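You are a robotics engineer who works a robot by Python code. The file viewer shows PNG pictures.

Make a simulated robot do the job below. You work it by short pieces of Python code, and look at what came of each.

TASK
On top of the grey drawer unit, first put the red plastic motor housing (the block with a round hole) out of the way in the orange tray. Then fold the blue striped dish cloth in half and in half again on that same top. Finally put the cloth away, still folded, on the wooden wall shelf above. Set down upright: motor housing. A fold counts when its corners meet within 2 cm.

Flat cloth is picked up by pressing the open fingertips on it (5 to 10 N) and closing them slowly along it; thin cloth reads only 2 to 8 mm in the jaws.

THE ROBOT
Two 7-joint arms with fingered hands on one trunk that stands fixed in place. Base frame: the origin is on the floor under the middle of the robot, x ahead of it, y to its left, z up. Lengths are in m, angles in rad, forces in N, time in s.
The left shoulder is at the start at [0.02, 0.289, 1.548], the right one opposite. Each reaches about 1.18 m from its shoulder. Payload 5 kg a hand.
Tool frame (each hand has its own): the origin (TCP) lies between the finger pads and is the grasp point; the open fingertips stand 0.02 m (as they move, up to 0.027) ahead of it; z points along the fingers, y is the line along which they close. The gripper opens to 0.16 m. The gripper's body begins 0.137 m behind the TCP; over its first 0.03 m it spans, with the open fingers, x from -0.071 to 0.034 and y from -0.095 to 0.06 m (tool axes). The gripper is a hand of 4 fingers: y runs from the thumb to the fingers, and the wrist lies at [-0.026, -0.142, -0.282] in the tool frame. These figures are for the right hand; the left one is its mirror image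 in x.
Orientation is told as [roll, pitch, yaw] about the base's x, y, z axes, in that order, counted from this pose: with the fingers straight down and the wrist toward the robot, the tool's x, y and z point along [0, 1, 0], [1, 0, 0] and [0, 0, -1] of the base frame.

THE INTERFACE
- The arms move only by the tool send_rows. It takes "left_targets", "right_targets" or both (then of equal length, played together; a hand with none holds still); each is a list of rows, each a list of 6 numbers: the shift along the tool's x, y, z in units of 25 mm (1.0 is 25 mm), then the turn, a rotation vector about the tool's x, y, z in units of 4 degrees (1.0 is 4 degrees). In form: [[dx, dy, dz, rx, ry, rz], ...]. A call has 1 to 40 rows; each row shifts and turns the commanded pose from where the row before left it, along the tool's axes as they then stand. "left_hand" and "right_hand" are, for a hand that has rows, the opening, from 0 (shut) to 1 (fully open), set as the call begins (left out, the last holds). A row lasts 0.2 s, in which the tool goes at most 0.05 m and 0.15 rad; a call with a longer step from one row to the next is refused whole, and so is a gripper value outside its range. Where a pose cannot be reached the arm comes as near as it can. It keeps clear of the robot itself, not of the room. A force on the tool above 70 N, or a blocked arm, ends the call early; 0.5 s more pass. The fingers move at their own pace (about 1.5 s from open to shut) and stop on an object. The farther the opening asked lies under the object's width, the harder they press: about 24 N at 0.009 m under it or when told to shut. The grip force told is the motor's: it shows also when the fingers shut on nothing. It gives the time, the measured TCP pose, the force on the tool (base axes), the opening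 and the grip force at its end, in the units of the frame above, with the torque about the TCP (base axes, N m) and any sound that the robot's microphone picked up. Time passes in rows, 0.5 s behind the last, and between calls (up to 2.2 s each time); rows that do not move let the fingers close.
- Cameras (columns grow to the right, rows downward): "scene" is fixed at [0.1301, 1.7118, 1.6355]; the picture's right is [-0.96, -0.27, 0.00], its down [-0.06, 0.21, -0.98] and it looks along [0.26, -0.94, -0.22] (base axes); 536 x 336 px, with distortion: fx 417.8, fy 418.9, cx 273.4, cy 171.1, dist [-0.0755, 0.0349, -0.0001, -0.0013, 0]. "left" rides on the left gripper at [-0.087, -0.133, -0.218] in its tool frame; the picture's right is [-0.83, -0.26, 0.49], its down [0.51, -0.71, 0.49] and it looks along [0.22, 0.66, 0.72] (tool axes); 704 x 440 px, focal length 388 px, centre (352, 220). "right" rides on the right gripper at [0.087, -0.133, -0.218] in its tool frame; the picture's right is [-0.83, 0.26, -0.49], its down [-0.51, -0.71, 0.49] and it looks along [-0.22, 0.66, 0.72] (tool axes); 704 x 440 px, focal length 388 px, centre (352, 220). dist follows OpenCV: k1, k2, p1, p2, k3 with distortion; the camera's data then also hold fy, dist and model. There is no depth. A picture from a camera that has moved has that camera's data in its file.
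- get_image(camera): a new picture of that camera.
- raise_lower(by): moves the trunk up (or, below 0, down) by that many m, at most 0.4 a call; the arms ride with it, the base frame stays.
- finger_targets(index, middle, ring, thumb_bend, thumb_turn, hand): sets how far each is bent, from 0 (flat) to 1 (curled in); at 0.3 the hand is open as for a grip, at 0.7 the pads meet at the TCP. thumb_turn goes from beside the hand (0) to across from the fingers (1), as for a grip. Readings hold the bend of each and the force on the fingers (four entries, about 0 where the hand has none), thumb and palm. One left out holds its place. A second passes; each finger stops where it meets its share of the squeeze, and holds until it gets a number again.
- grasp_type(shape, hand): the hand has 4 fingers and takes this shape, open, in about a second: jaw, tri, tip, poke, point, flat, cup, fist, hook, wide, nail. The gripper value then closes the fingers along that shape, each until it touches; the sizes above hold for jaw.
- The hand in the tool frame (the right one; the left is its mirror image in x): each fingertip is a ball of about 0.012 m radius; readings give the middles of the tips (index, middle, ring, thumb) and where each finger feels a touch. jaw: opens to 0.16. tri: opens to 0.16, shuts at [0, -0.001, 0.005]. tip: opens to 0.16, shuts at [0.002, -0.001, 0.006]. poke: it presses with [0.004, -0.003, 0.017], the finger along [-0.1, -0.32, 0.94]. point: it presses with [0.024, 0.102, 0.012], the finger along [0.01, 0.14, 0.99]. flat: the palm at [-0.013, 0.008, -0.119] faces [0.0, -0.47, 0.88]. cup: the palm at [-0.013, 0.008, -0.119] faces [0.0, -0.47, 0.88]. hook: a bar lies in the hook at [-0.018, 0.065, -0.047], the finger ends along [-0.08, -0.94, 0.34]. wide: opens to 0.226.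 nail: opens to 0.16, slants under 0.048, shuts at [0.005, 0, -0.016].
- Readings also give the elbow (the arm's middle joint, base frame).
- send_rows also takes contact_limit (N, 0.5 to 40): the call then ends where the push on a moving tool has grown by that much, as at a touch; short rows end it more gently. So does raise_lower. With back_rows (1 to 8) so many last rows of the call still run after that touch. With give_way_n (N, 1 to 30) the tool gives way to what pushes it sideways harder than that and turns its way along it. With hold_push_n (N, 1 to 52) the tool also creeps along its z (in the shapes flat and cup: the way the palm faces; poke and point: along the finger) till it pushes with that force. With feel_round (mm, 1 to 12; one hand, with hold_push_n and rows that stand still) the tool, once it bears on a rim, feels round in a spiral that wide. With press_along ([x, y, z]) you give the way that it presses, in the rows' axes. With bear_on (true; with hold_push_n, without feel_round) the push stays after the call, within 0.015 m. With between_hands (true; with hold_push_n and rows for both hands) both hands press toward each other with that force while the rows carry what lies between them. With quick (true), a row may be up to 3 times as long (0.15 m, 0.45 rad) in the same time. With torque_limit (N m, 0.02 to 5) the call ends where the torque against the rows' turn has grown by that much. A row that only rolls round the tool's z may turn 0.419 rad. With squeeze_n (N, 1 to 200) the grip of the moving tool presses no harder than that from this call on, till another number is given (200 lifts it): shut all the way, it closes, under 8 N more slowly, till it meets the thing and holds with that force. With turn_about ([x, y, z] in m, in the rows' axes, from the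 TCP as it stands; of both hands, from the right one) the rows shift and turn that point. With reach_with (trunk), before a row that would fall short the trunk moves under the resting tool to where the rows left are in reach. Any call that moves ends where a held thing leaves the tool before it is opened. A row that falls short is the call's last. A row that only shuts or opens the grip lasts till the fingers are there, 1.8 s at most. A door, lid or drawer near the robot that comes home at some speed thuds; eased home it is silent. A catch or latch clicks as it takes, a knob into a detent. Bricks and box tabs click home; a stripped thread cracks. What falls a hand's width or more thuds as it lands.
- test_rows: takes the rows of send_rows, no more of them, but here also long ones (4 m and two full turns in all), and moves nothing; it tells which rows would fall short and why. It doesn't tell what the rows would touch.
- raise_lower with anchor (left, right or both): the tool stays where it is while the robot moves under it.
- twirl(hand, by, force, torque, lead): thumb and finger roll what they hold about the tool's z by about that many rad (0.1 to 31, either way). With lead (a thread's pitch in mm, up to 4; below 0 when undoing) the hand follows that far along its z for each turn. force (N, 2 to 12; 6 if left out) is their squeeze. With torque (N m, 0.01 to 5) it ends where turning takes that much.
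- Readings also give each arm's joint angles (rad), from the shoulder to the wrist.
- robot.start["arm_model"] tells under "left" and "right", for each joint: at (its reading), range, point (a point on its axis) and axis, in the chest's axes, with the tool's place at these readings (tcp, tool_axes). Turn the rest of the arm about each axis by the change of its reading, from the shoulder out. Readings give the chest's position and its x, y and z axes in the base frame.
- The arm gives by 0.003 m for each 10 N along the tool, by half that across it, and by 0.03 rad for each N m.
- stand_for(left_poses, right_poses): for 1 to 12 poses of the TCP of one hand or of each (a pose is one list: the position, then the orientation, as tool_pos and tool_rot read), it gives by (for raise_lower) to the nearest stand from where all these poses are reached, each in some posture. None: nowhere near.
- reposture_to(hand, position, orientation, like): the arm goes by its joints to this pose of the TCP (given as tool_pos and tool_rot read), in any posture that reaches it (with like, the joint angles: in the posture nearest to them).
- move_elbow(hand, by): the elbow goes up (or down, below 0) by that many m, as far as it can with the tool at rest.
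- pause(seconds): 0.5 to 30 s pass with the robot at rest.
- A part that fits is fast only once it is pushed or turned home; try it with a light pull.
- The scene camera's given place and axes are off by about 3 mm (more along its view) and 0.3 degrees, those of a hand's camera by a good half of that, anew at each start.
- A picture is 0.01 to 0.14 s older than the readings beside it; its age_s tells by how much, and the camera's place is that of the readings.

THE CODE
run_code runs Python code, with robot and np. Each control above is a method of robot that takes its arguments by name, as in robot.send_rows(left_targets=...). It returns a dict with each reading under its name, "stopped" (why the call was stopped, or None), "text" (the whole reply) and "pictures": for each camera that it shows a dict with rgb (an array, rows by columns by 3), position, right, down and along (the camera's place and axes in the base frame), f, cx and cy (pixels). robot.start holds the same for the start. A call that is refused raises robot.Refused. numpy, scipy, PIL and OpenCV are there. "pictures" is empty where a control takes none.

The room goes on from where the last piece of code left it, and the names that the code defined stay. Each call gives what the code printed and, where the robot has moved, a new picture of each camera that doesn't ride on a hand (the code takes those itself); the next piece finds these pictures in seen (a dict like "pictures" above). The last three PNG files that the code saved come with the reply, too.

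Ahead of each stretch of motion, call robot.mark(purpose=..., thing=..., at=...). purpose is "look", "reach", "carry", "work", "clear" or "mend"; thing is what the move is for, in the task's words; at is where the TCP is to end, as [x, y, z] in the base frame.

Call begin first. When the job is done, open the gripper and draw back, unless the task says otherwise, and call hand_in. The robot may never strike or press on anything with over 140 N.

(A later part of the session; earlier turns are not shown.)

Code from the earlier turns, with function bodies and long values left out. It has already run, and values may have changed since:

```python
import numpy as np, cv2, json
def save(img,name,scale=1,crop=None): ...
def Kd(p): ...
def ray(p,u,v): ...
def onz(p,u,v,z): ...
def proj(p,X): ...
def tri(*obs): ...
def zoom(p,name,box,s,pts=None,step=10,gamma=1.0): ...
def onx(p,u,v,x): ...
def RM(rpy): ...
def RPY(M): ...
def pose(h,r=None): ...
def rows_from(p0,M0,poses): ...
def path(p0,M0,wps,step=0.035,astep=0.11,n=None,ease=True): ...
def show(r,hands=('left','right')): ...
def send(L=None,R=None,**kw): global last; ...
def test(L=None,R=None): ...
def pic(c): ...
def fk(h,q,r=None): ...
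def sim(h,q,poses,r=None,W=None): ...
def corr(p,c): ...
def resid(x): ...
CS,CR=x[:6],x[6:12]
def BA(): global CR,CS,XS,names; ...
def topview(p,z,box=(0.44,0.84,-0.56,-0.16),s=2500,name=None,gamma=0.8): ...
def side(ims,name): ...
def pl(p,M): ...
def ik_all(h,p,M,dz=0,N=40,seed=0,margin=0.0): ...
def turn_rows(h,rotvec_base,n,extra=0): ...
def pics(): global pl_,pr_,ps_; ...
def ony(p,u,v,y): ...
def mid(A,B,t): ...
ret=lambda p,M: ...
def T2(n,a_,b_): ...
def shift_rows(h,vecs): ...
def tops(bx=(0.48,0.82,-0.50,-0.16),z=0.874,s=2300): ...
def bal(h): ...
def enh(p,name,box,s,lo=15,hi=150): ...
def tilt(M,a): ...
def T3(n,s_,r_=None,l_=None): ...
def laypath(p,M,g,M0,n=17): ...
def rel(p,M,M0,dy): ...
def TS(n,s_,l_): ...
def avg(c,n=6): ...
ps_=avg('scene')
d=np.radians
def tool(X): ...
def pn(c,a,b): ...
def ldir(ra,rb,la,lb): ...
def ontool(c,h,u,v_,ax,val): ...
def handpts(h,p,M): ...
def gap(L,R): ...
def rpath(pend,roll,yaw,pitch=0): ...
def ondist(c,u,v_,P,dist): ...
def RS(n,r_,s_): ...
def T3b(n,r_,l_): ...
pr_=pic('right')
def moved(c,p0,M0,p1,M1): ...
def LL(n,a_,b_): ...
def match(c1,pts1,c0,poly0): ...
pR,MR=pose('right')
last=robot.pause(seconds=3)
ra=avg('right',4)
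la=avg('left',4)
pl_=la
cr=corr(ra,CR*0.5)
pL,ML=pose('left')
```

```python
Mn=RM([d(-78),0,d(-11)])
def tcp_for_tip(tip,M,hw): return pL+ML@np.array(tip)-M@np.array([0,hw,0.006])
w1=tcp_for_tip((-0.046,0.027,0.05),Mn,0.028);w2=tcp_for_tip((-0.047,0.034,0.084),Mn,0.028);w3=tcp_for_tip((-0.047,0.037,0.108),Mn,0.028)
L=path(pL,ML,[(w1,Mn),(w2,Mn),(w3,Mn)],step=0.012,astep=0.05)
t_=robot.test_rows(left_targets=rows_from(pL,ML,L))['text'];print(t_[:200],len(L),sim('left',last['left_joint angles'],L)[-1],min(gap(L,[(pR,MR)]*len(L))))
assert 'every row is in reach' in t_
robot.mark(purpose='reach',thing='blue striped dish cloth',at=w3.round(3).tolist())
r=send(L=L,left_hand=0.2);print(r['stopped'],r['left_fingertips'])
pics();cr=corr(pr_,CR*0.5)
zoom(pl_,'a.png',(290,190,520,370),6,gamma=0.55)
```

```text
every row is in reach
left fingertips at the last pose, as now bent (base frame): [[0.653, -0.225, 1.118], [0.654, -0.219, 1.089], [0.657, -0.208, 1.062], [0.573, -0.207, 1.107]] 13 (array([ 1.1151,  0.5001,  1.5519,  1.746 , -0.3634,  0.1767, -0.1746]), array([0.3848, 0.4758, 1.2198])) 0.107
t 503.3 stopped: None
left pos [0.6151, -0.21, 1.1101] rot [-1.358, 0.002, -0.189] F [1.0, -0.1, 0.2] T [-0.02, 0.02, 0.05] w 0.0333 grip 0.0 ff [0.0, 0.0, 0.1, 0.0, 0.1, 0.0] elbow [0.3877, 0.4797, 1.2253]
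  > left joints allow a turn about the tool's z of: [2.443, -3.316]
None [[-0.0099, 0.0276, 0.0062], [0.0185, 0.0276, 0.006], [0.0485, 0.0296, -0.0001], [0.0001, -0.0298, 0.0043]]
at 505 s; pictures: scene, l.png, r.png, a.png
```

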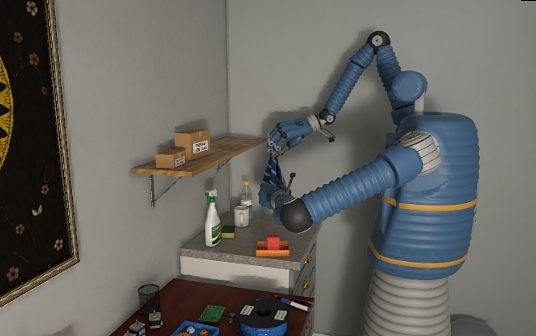

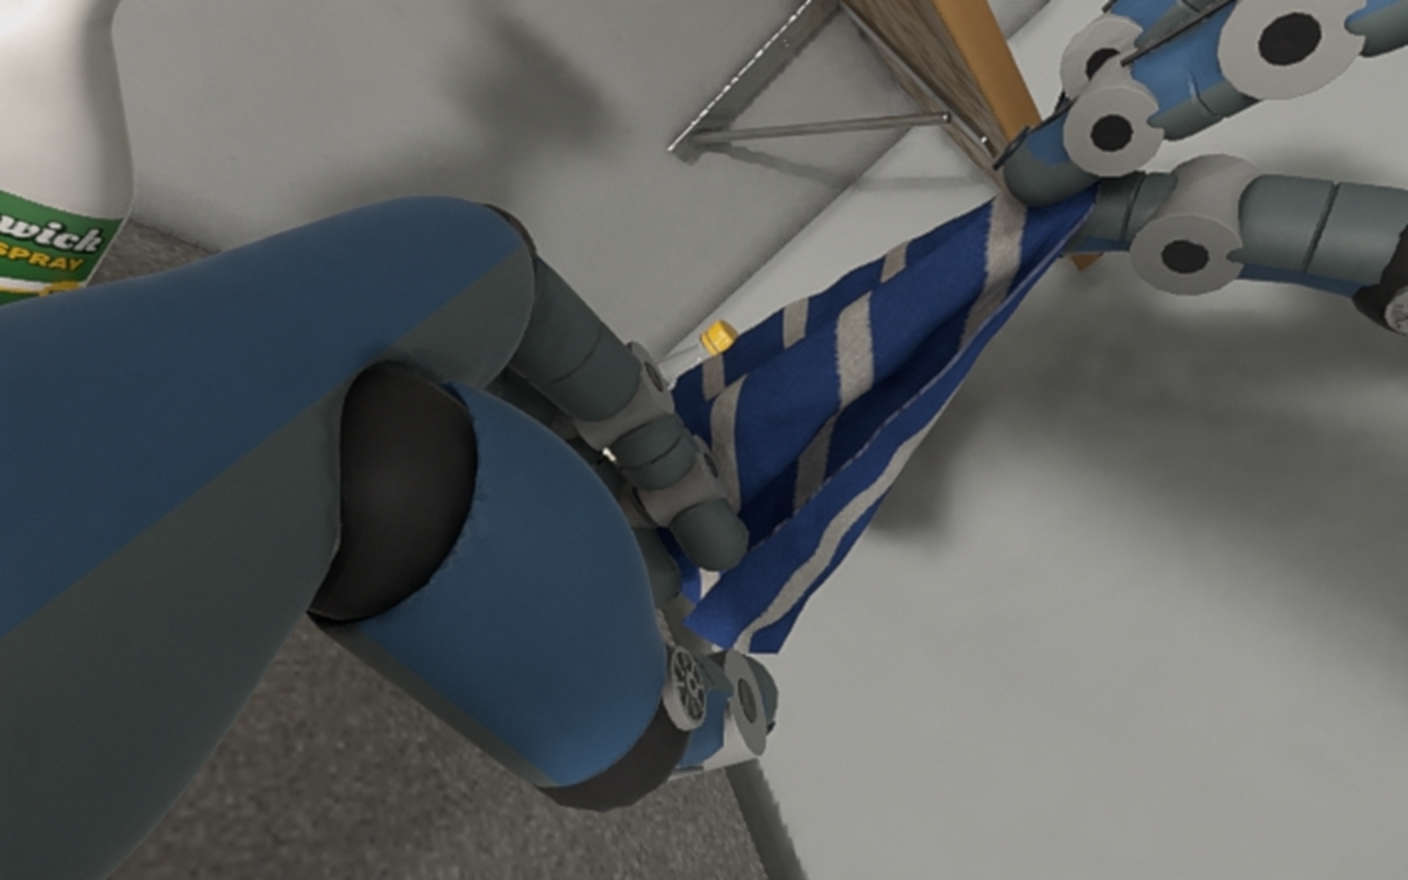

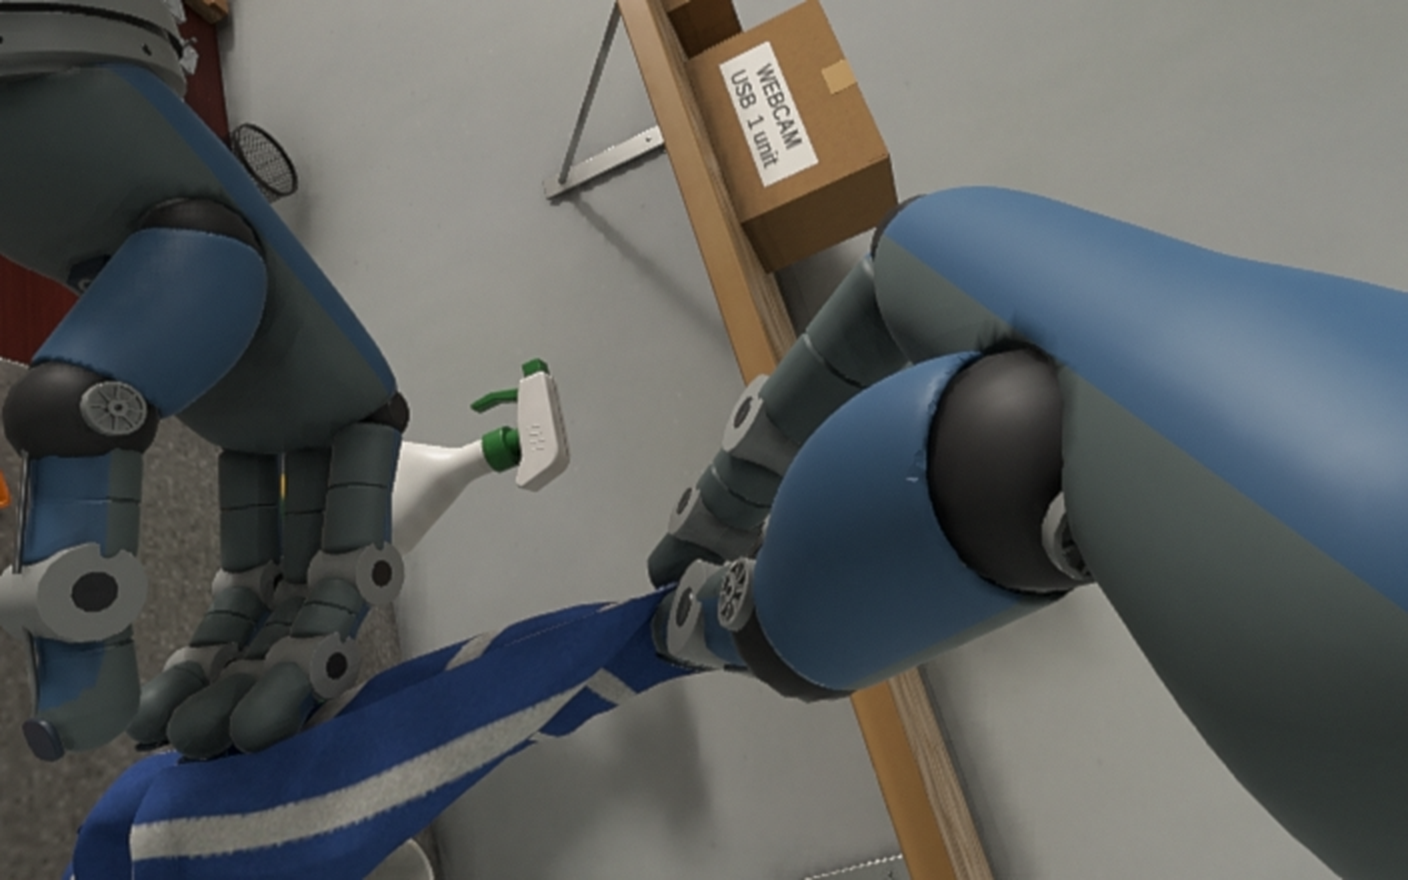

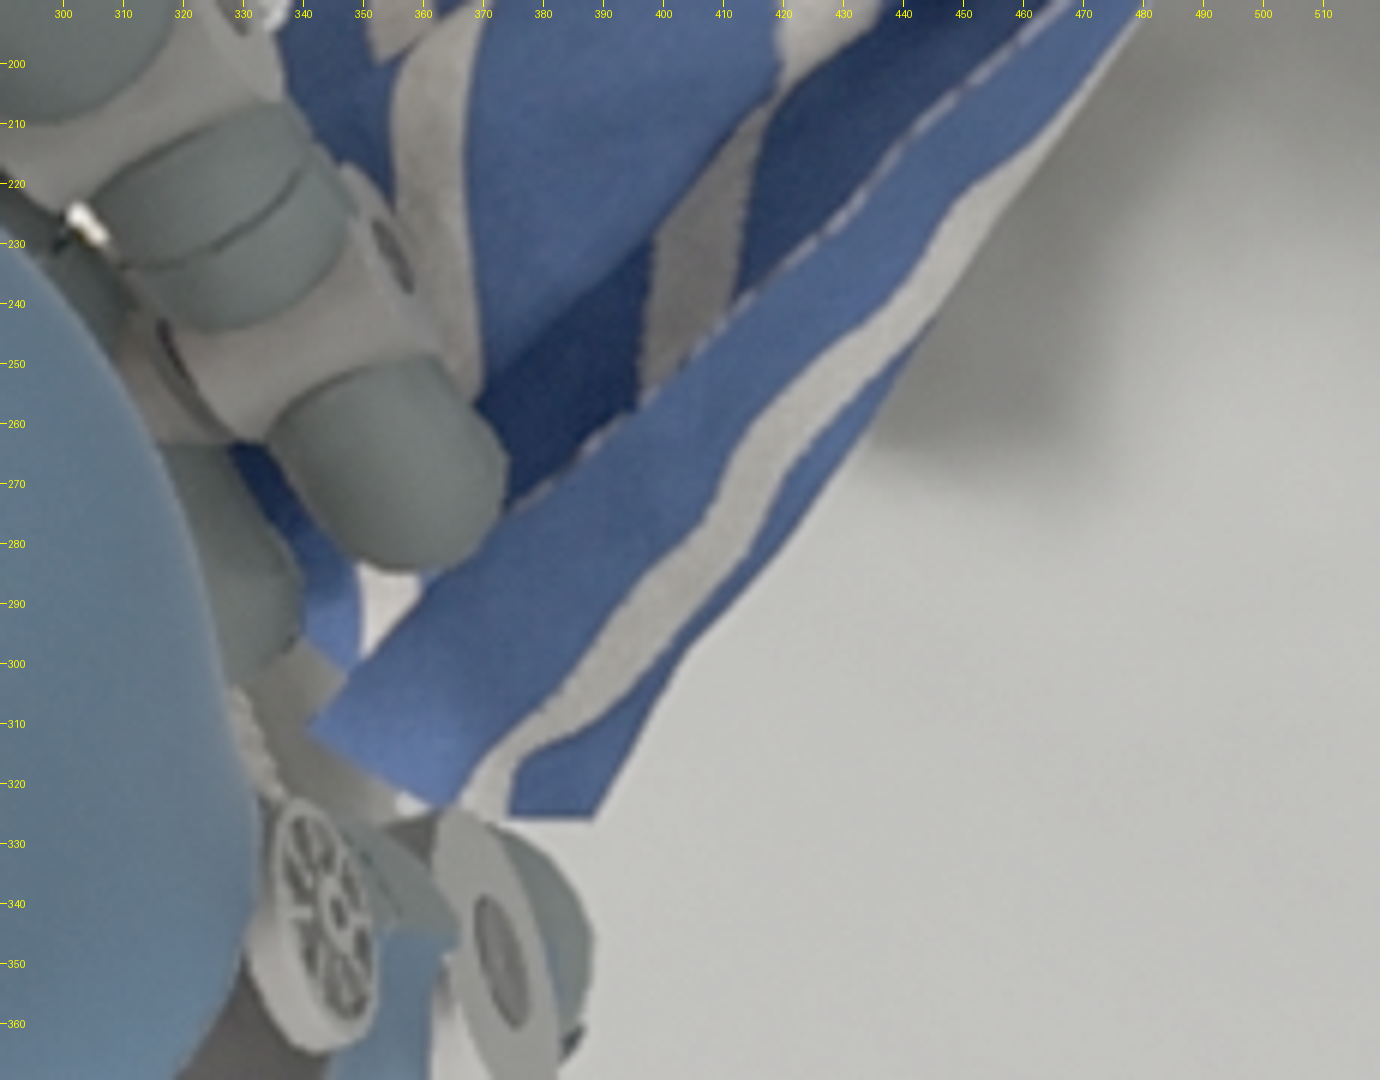

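```python
pics();cr=corr(pr_,CR*0.5);pL,ML=pose('left');la=pl_
zoom(pr_,'b.png',(0,285,230,440),6,gamma=0.5)
zoom(pl_,'a.png',(290,190,520,370),6,gamma=0.55)
print('edge');match(la,[(341,310),(358,291),(375,274),(396,258),(425,230)],cr,[(72,385),(100,380),(135,375),(170,358),(220,338),(260,322)])
print('s1');match(la,[(369,323),(385,305),(402,285),(420,260)],cr,[(65,421),(100,420),(140,412),(180,398),(230,376)])
print('s3');match(la,[(365,250),(362,230),(361,210)],cr,[(155,360),(165,352),(178,345)])
```

```text
edge
(341, 310) [ 0.624 -0.228  1.086] [0.0001, 0.0001] [0.02  0.013 0.021]
(358, 291) [ 0.63  -0.23   1.105] [0.0001, 0.0001] [0.001 0.018 0.018]
(375, 274) [ 0.634 -0.233  1.123] [0.0001, 0.0001] [-0.016  0.023  0.016]
(396, 258) [ 0.634 -0.232  1.144] [0.0001, 0.0001] [-0.037  0.022  0.01 ]
(425, 230) [ 0.636 -0.229  1.174] [0.0, 0.0] [-0.065  0.024  0.001]
s1
(369, 323) [ 0.612 -0.25   1.091] [0.0001, 0.0001] [0.01  0.004 0.043]
(385, 305) [ 0.618 -0.255  1.108] [0.0, 0.0] [-0.007  0.011  0.043]
(402, 285) [ 0.624 -0.258  1.128] [0.0001, 0.0001] [-0.027  0.018  0.04 ]
(420, 260) [ 0.632 -0.258  1.15 ] [0.0, 0.0] [-0.049  0.026  0.034]
s3
(365, 250) [ 0.651 -0.226  1.128] [0.0004, 0.0004] [-0.019  0.039  0.005]
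(362, 230) [ 0.663 -0.22   1.135] [0.0, 0.0] [-0.025  0.049 -0.004]
(361, 210) [ 0.672 -0.218  1.139] [0.0051, 0.0051] [-0.028  0.057 -0.009]
at 508 s; pictures: r.png, b.png, a.png
```

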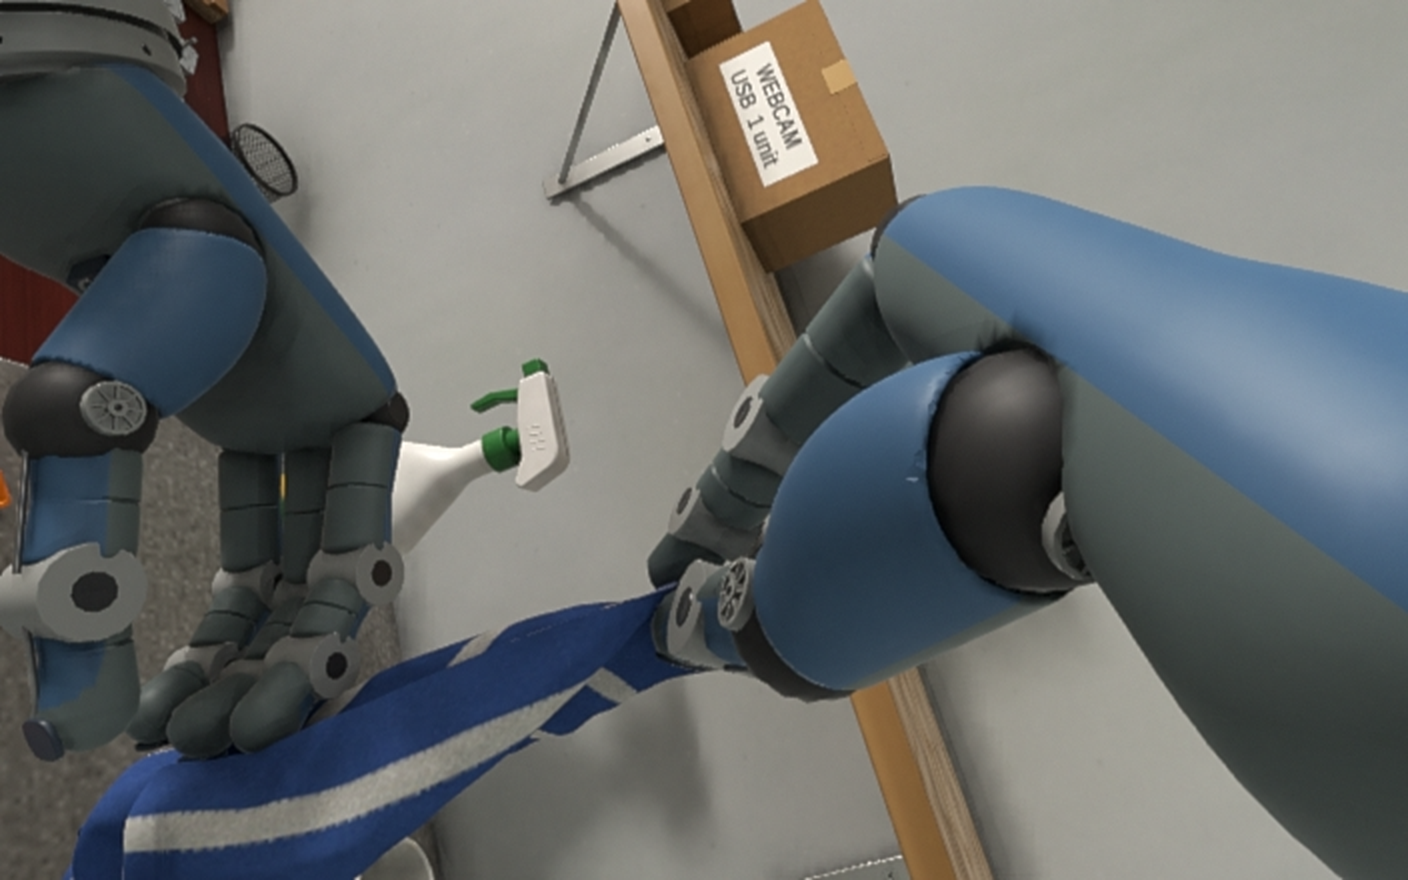

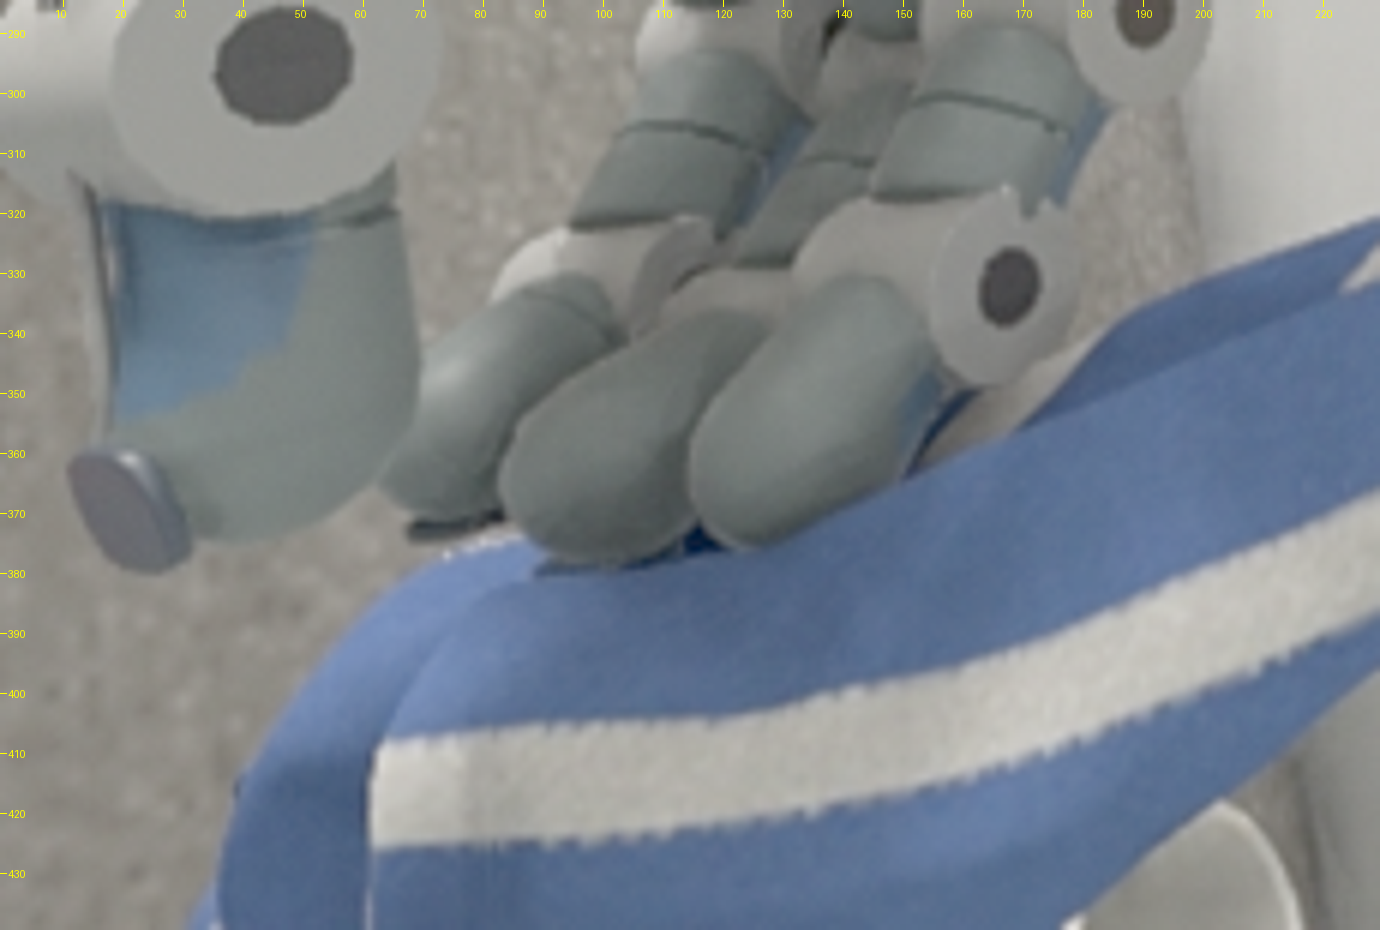

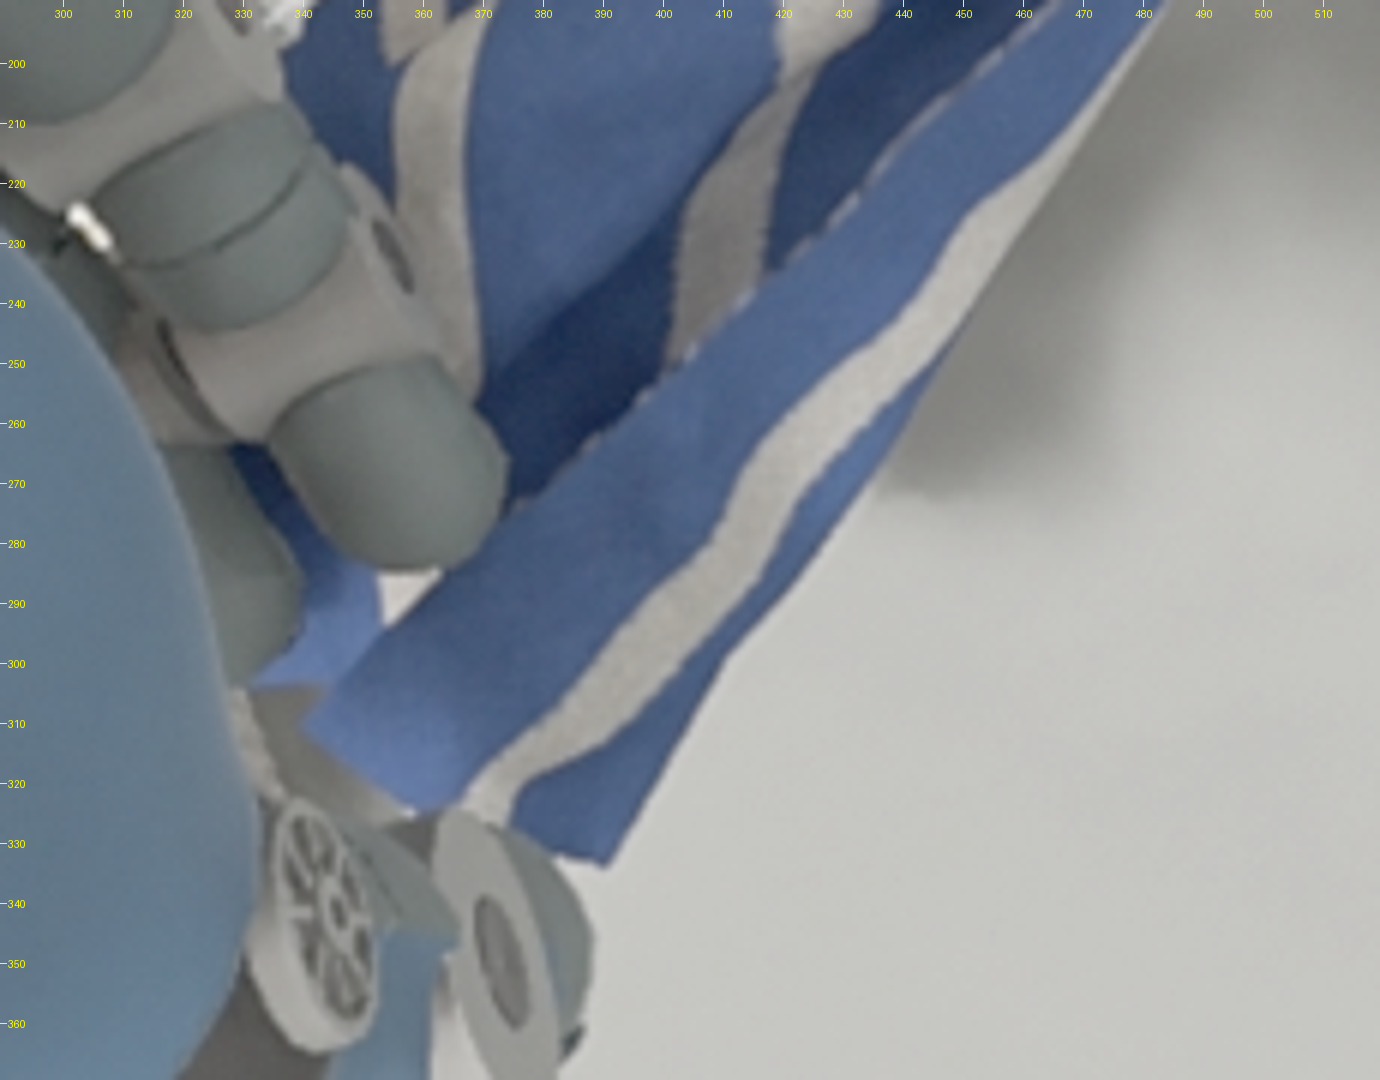

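```python
pR,MR=pose('right')
for roll,pitch,yaw,pe in [(-58,-0.5,45,(0.69,-0.25,1.285)),(-58,-0.5,60,(0.69,-0.25,1.285)),(-50,-0.7,55,(0.69,-0.25,1.285)),(-40,-0.8,50,(0.69,-0.25,1.285)),(-60,-0.35,55,(0.69,-0.25,1.285))]:
    Me=RM([d(roll),pitch,d(yaw)])
    R=path(pR,MR,[(pe,Me)],n=10)
    t_=robot.test_rows(right_targets=rows_from(pR,MR,R))['text'];o=sim('right',last['right_joint angles'],R)
    A=np.vstack([handpts('right',*a) for a in R])
    print(roll,pitch,yaw,t_[:150].replace('\n',' '),o[-1][0].round(2),o[-1][1].round(3),A.min(0).round(3),A.max(0).round(3),gap([(pL+np.array([0.01,0.05,0.01]),ML)],[R[-1]]),'down in tool',(Me.T@[0,0,-1]).round(2))
```

```text
-58 -0.5 45 every row is in reach right fingertips at the last pose, as now bent (base frame): [[0.703, -0.239, 1.279], [0.701, -0.26, 1.3], [0.698, -0.277, 1.323 [ 2.61 -0.26  0.02  2.42  0.1   1.29 -0.65] [ 0.266 -0.169  1.759] [ 0.344 -0.388  1.242] [ 0.725 -0.128  1.514] [0.109] down in tool [ 0.74 -0.48  0.47]
-58 -0.5 60 every row is in reach right fingertips at the last pose, as now bent (base frame): [[0.7, -0.236, 1.279], [0.703, -0.257, 1.3], [0.705, -0.274, 1.323] [ 2.59  0.02 -0.08  2.4  -0.39  1.32 -0.75] [ 0.281 -0.299  1.766] [ 0.349 -0.391  1.242] [ 0.725 -0.142  1.514] [0.113] down in tool [ 0.74 -0.48  0.47]
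-50 -0.7 55 every row is in reach right fingertips at the last pose, as now bent (base frame): [[0.7, -0.235, 1.283], [0.703, -0.26, 1.297], [0.704, -0.283, 1.317 [ 2.54  0.18 -0.05  2.39 -0.45  1.39 -0.67] [ 0.293 -0.365  1.749] [ 0.348 -0.398  1.243] [ 0.725 -0.142  1.513] [0.108] down in tool [ 0.59 -0.64  0.49]
-40 -0.8 50 every row is in reach right fingertips at the last pose, as now bent (base frame): [[0.699, -0.234, 1.284], [0.704, -0.261, 1.295], [0.707, -0.287, 1. [ 2.55  0.3  -0.04  2.37 -0.54  1.34 -0.58] [ 0.285 -0.418  1.739] [ 0.351 -0.416  1.246] [ 0.727 -0.143  1.513] [0.107] down in tool [ 0.45 -0.72  0.53]
-60 -0.35 55 every row is in reach right fingertips at the last pose, as now bent (base frame): [[0.701, -0.237, 1.277], [0.703, -0.256, 1.3], [0.705, -0.27, 1.326 [ 2.65 -0.2  -0.06  2.41 -0.18  1.19 -0.72] [ 0.255 -0.198  1.774] [ 0.349 -0.389  1.243] [ 0.726 -0.133  1.515] [0.116] down in tool [ 0.81 -0.34  0.47]
at 513 s; pictures: scene
```

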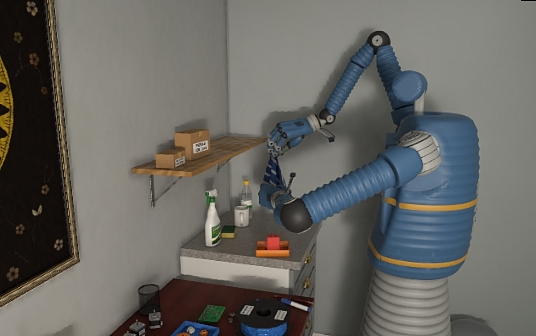

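```python
Me=RM([d(-52),-0.65,d(55)]);pe=(0.685,-0.295,1.285)
R=path(pR,MR,[(pe,Me)],n=12)
t_=robot.test_rows(right_targets=rows_from(pR,MR,R))['text'];o=sim('right',last['right_joint angles'],R)
print(t_[:30],o[-1],min(e[1] for q,e in o),min(gap([(pL,ML)]*len(R),R)))
assert 'every row is in reach' in t_ and min(e[1] for q,e in o)>-0.5
robot.mark(purpose='mend',thing='blue striped dish cloth',at=list(pe))
r=send(R=R);print(r['stopped'])
last=robot.pause(seconds=2)
pics();cr=corr(pr_,CR*0.5);cs=corr(ps_,CS)
```

```text
every row is in reach
right fi (array([ 2.5773,  0.2187, -0.134 ,  2.3976, -0.5161,  1.3568, -0.6986]), array([ 0.2791, -0.3867,  1.7539])) -0.3867464205301908 0.104
t 519.3 stopped: None
right pos [0.6855, -0.293, 1.2854] rot [-0.909, -0.652, 0.954] F [0.0, -0.5, -0.8] T [-0.02, 0.02, 0.01] w 0.0 grip 23.9 ff [0.0, 0.1, 0.0, 0.0, 0.0, 0.1] elbow [0.2736, -0.3812, 1.7548]
  > right joints allow a turn about the tool's z of: [5.76, -2.618]
None
at 523 s; pictures: scene, l.png, r.png
```

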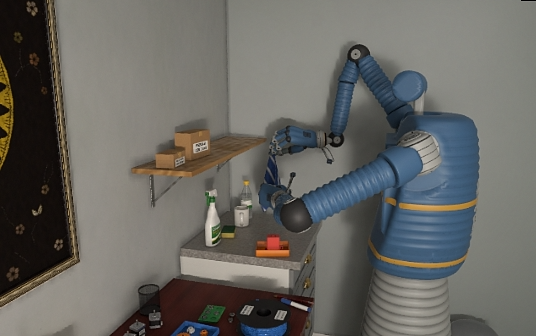

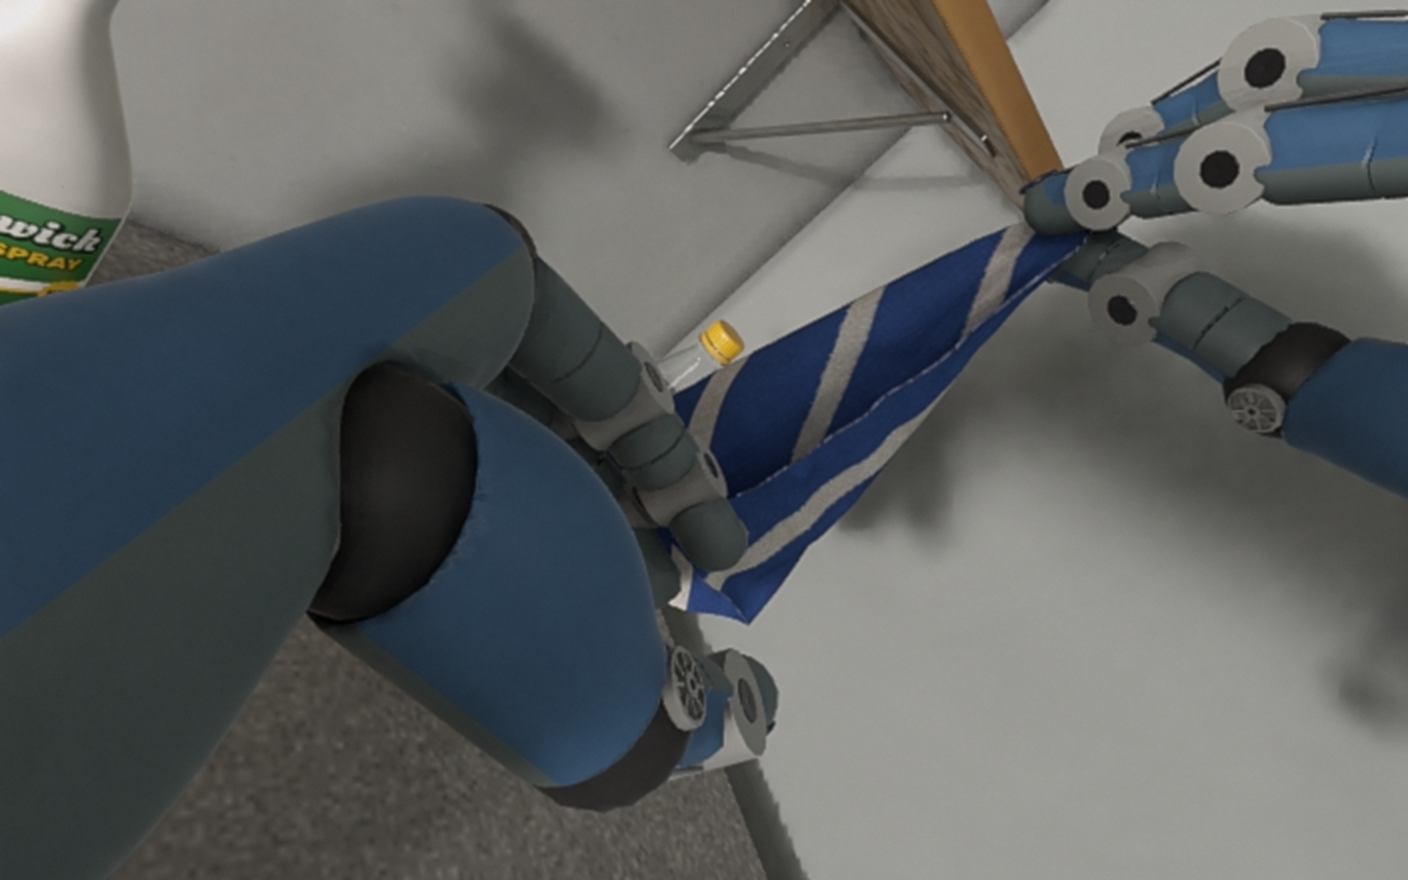

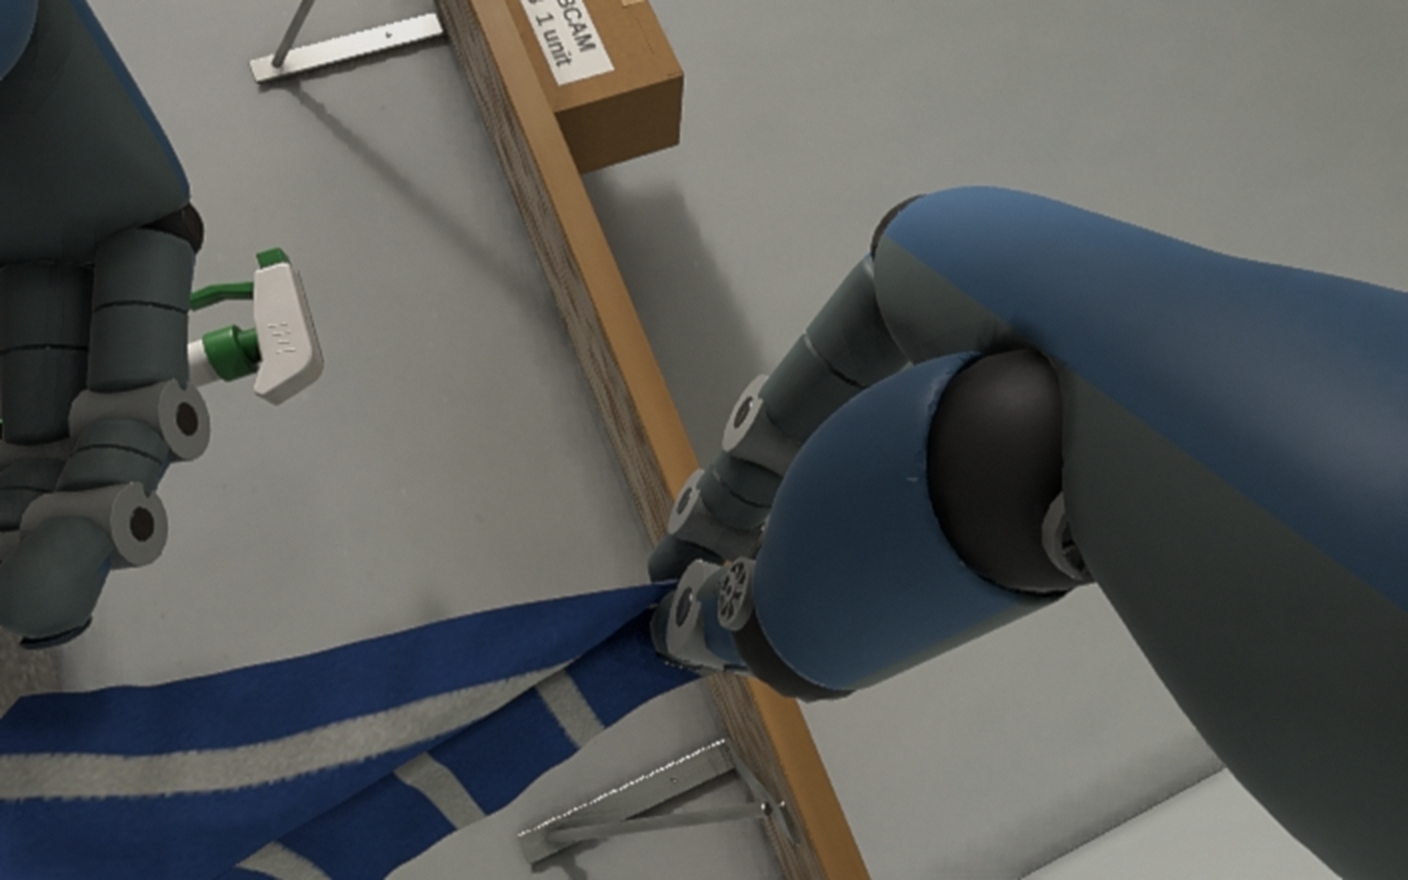

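```python
ra=avg('right',3);la=avg('left',3);pl_=la;cr=corr(ra,CR*0.5);pL,ML=pose('left');pR,MR=pose('right')
zoom(la,'a.png',(315,100,555,325),5,gamma=0.5)
zoom(ra,'b.png',(0,285,350,440),4,gamma=0.5)
print('edge');match(la,[(365,249),(395,232),(420,216),(450,194)],cr,[(-40,356),(10,348),(60,345),(110,336),(160,324),(220,310),(280,298)])
print('s1');match(la,[(358,290),(375,277),(400,259),(430,236)],cr,[(-60,386),(0,388),(60,388),(120,382),(180,369),(240,349)])
```

```text
edge
(365, 249) [ 0.665 -0.251  1.116] [0.0, 0.0] [-0.012  0.057  0.029]
(395, 232) [ 0.664 -0.258  1.144] [0.0001, 0.0001] [-0.041  0.057  0.029]
(420, 216) [ 0.664 -0.261  1.167] [0.0, 0.0] [-0.064  0.057  0.028]
(450, 194) [ 0.665 -0.266  1.195] [0.0002, 0.0002] [-0.093  0.059  0.026]
s1
(358, 290) [ 0.643 -0.259  1.09 ] [0.0, 0.0] [0.011 0.037 0.046]
(375, 277) [ 0.647 -0.267  1.105] [0.0, 0.0] [-0.006  0.042  0.05 ]
(400, 259) [ 0.652 -0.278  1.129] [0.0001, 0.0001] [-0.031  0.049  0.054]
(430, 236) [ 0.656 -0.287  1.159] [0.0001, 0.0001] [-0.062  0.055  0.055]
at 528 s; pictures: a.png, b.png
```

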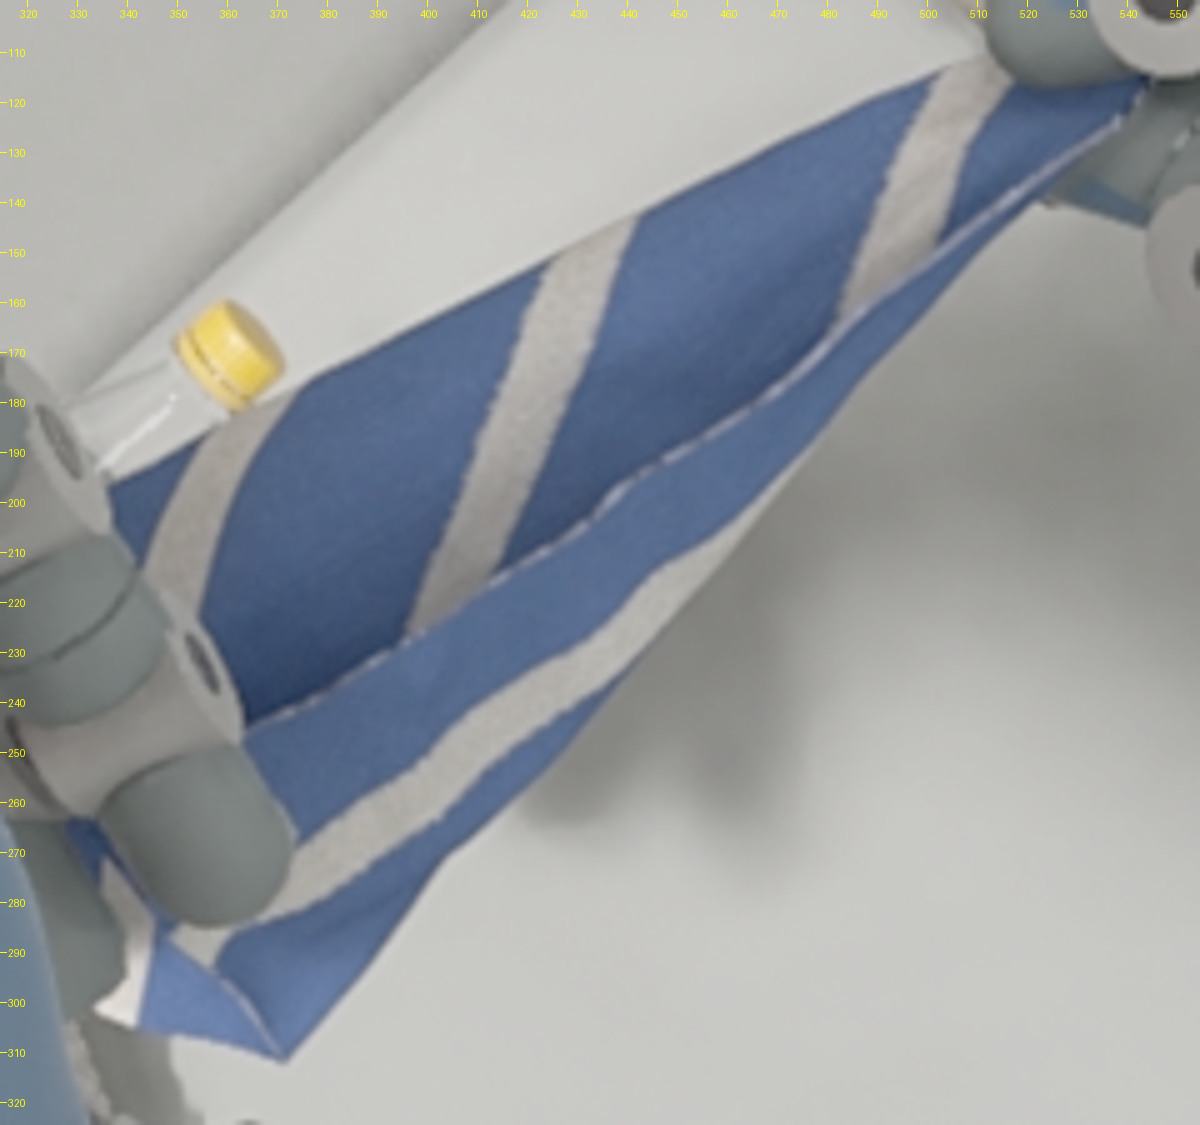

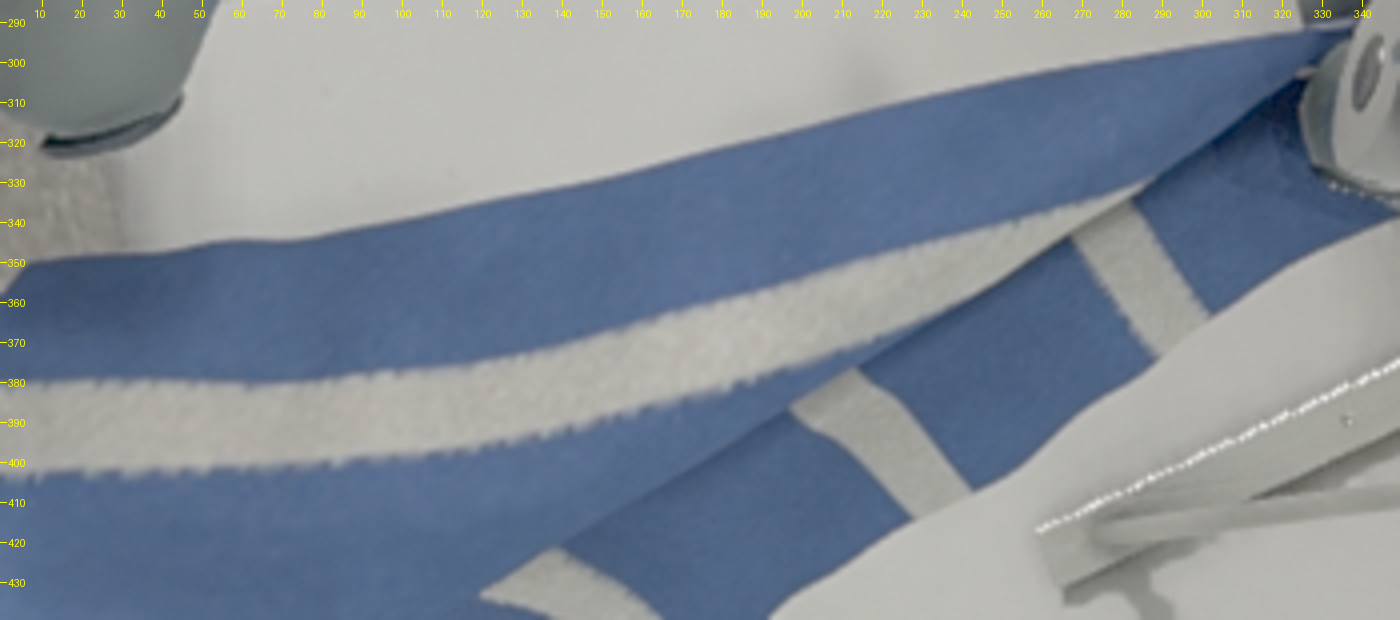

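```python
tf=lambda X:(ML.T@(np.array(X)-pL)).round(3)
o,r_=ray(cr,5,350)
# corner: extend the edge line
E0=np.array([0.665,-0.251,1.116]);E1=np.array([0.664,-0.258,1.144]);t=(E0-E1)/np.linalg.norm(E0-E1)
print([(s_,proj(cr,E0+t*s_).round(0).tolist(),proj(la,E0+t*s_).round(0).tolist(),tf(E0+t*s_).tolist()) for s_ in (0,0.01,0.02,0.03)])
S1b=pL+ML@ontool(la,'left',352,289,2,0.045);print('s1b',S1b.round(3),tf(S1b))
for dd in (0.044,0.048):
    S2=ondist(la,371,311,S1b,dd)[1];print('s2',S2,tf(S2),np.linalg.norm(S2-pR).round(3))
    for X in ondist(la,338,302,S2,dd):print('  s3',X,tf(X) if not isinstance(X,(str,float)) else '',np.linalg.norm(X-pR).round(3) if not isinstance(X,(str,float)) else '')
sa=avg('scene',6);zoom(sa,'s.png',(250,140,300,225),11,step=5,gamma=0.6)
for uv in [(368,180),(352,205),(433,146),(405,222)]:
    o,r_=ray(la,*uv);print(uv,[((o+r_*t).round(3).tolist(),round(float(np.linalg.norm(o+r_*t-pR)),3),proj(cs,o+r_*t).round(0).tolist()[0],proj(cr,o+r_*t).round(0).tolist()[0]) for t in (0.35,0.38,0.41)])
```

```text
[(0, [[54.0, 345.0]], [[365.0, 249.0]], [-0.012, 0.057, 0.029]), (0.01, [[35.0, 348.0]], [[355.0, 255.0]], [-0.002, 0.056, 0.028]), (0.02, [[16.0, 351.0]], [[344.0, 261.0]], [0.008, 0.056, 0.028]), (0.03, [[-3.0, 354.0]], [[334.0, 267.0]], [0.018, 0.056, 0.028])]
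s1b [ 0.647 -0.258  1.086] [0.015 0.04  0.045]
s2 [ 0.637 -0.298  1.071] [0.021 0.038 0.088] 0.22
  s3 [ 0.643 -0.254  1.07 ] [0.031 0.036 0.045] 0.223
  s3 [ 0.666 -0.303  1.038] [0.053 0.067 0.095] 0.248
s2 [ 0.638 -0.302  1.069] [0.022 0.04  0.092] 0.222
  s3 [ 0.643 -0.254  1.07 ] [0.031 0.036 0.045] 0.223
  s3 [ 0.669 -0.311  1.034] [0.056 0.072 0.103] 0.253
(368, 180) [([0.725, -0.263, 1.143], 0.151, [264.0, 180.0], [151.0, 337.0]), ([0.743, -0.286, 1.135], 0.161, [262.0, 180.0], [158.0, 369.0]), ([0.76, -0.309, 1.127], 0.176, [260.0, 181.0], [164.0, 398.0])]
(352, 205) [([0.715, -0.261, 1.119], 0.172, [266.0, 185.0], [108.0, 350.0]), ([0.731, -0.284, 1.109], 0.183, [264.0, 185.0], [114.0, 384.0]), ([0.747, -0.307, 1.098], 0.198, [262.0, 186.0], [119.0, 416.0])]
(433, 146) [([0.72, -0.281, 1.204], 0.089, [266.0, 167.0], [239.0, 327.0]), ([0.737, -0.306, 1.201], 0.1, [264.0, 167.0], [250.0, 358.0]), ([0.754, -0.33, 1.198], 0.117, [262.0, 166.0], [260.0, 387.0])]
(405, 222) [([0.683, -0.29, 1.145], 0.141, [273.0, 179.0], [140.0, 385.0]), ([0.697, -0.316, 1.136], 0.151, [272.0, 179.0], [148.0, 425.0]), ([0.711, -0.341, 1.128], 0.166, [271.0, 180.0], [155.0, 463.0])]
at 533 s; pictures: s.png
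```

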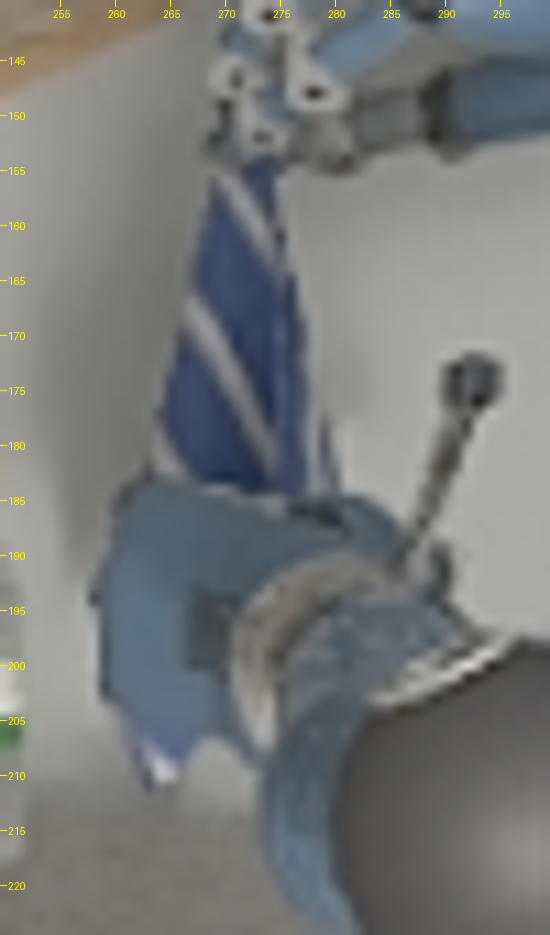

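```python
Mn=RM([d(-78),0,d(-21)])
def tcp_tip(tip,M,hw=0.028): return np.array(tip)-M@np.array([0,hw,0.006])
w1=tcp_tip((0.675,-0.226,1.116),Mn);w2=tcp_tip((0.6845,-0.251,1.115),Mn);w3=tcp_tip((0.668,-0.271,1.115),Mn)
L=path(pL,ML,[(w1,Mn),(w2,Mn),(w3,Mn)],step=0.011,astep=0.05)
t_=robot.test_rows(left_targets=rows_from(pL,ML,L))['text'];print(t_[:200],len(L),sim('left',last['left_joint angles'],L)[-1],min(gap(L,[(pR,MR)]*len(L))),handpts('left',*L[-1]).max(0))
assert 'every row is in reach' in t_
robot.mark(purpose='reach',thing='blue striped dish cloth',at=w3.round(3).tolist())
r=send(L=L);print(r['stopped'],r['left_fingertips'])
pics();cr=corr(pr_,CR*0.5)
zoom(pl_,'a.png',(290,190,520,370),6,gamma=0.55)
```

```text
every row is in reach
left fingertips at the last pose, as now bent (base frame): [[0.667, -0.272, 1.123], [0.669, -0.267, 1.095], [0.675, -0.256, 1.068], [0.614, -0.249, 1.114]] 11 (array([ 1.1616,  0.3494,  1.5766,  1.4601, -0.3516, -0.137 , -0.1701]), array([0.4142, 0.4127, 1.2317])) 0.089 [0.755  0.0894 1.2643]
t 539.3 stopped: None
left pos [0.6427, -0.2543, 1.1154] rot [-1.362, -0.002, -0.366] F [-0.2, -0.5, -0.6] T [0.0, -0.02, -0.01] w 0.0333 grip 0.0 ff [0.1, 0.0, 0.0, 0.1, 0.0, 0.1] elbow [0.4145, 0.4218, 1.2325]
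  > left joints allow a turn about the tool's z of: [1.396, -2.269]
None [[-0.0099, 0.0276, 0.0062], [0.0185, 0.0276, 0.006], [0.0485, 0.0296, -0.0001], [0.0001, -0.0298, 0.0043]]
at 541 s; pictures: scene, l.png, r.png, a.png
```

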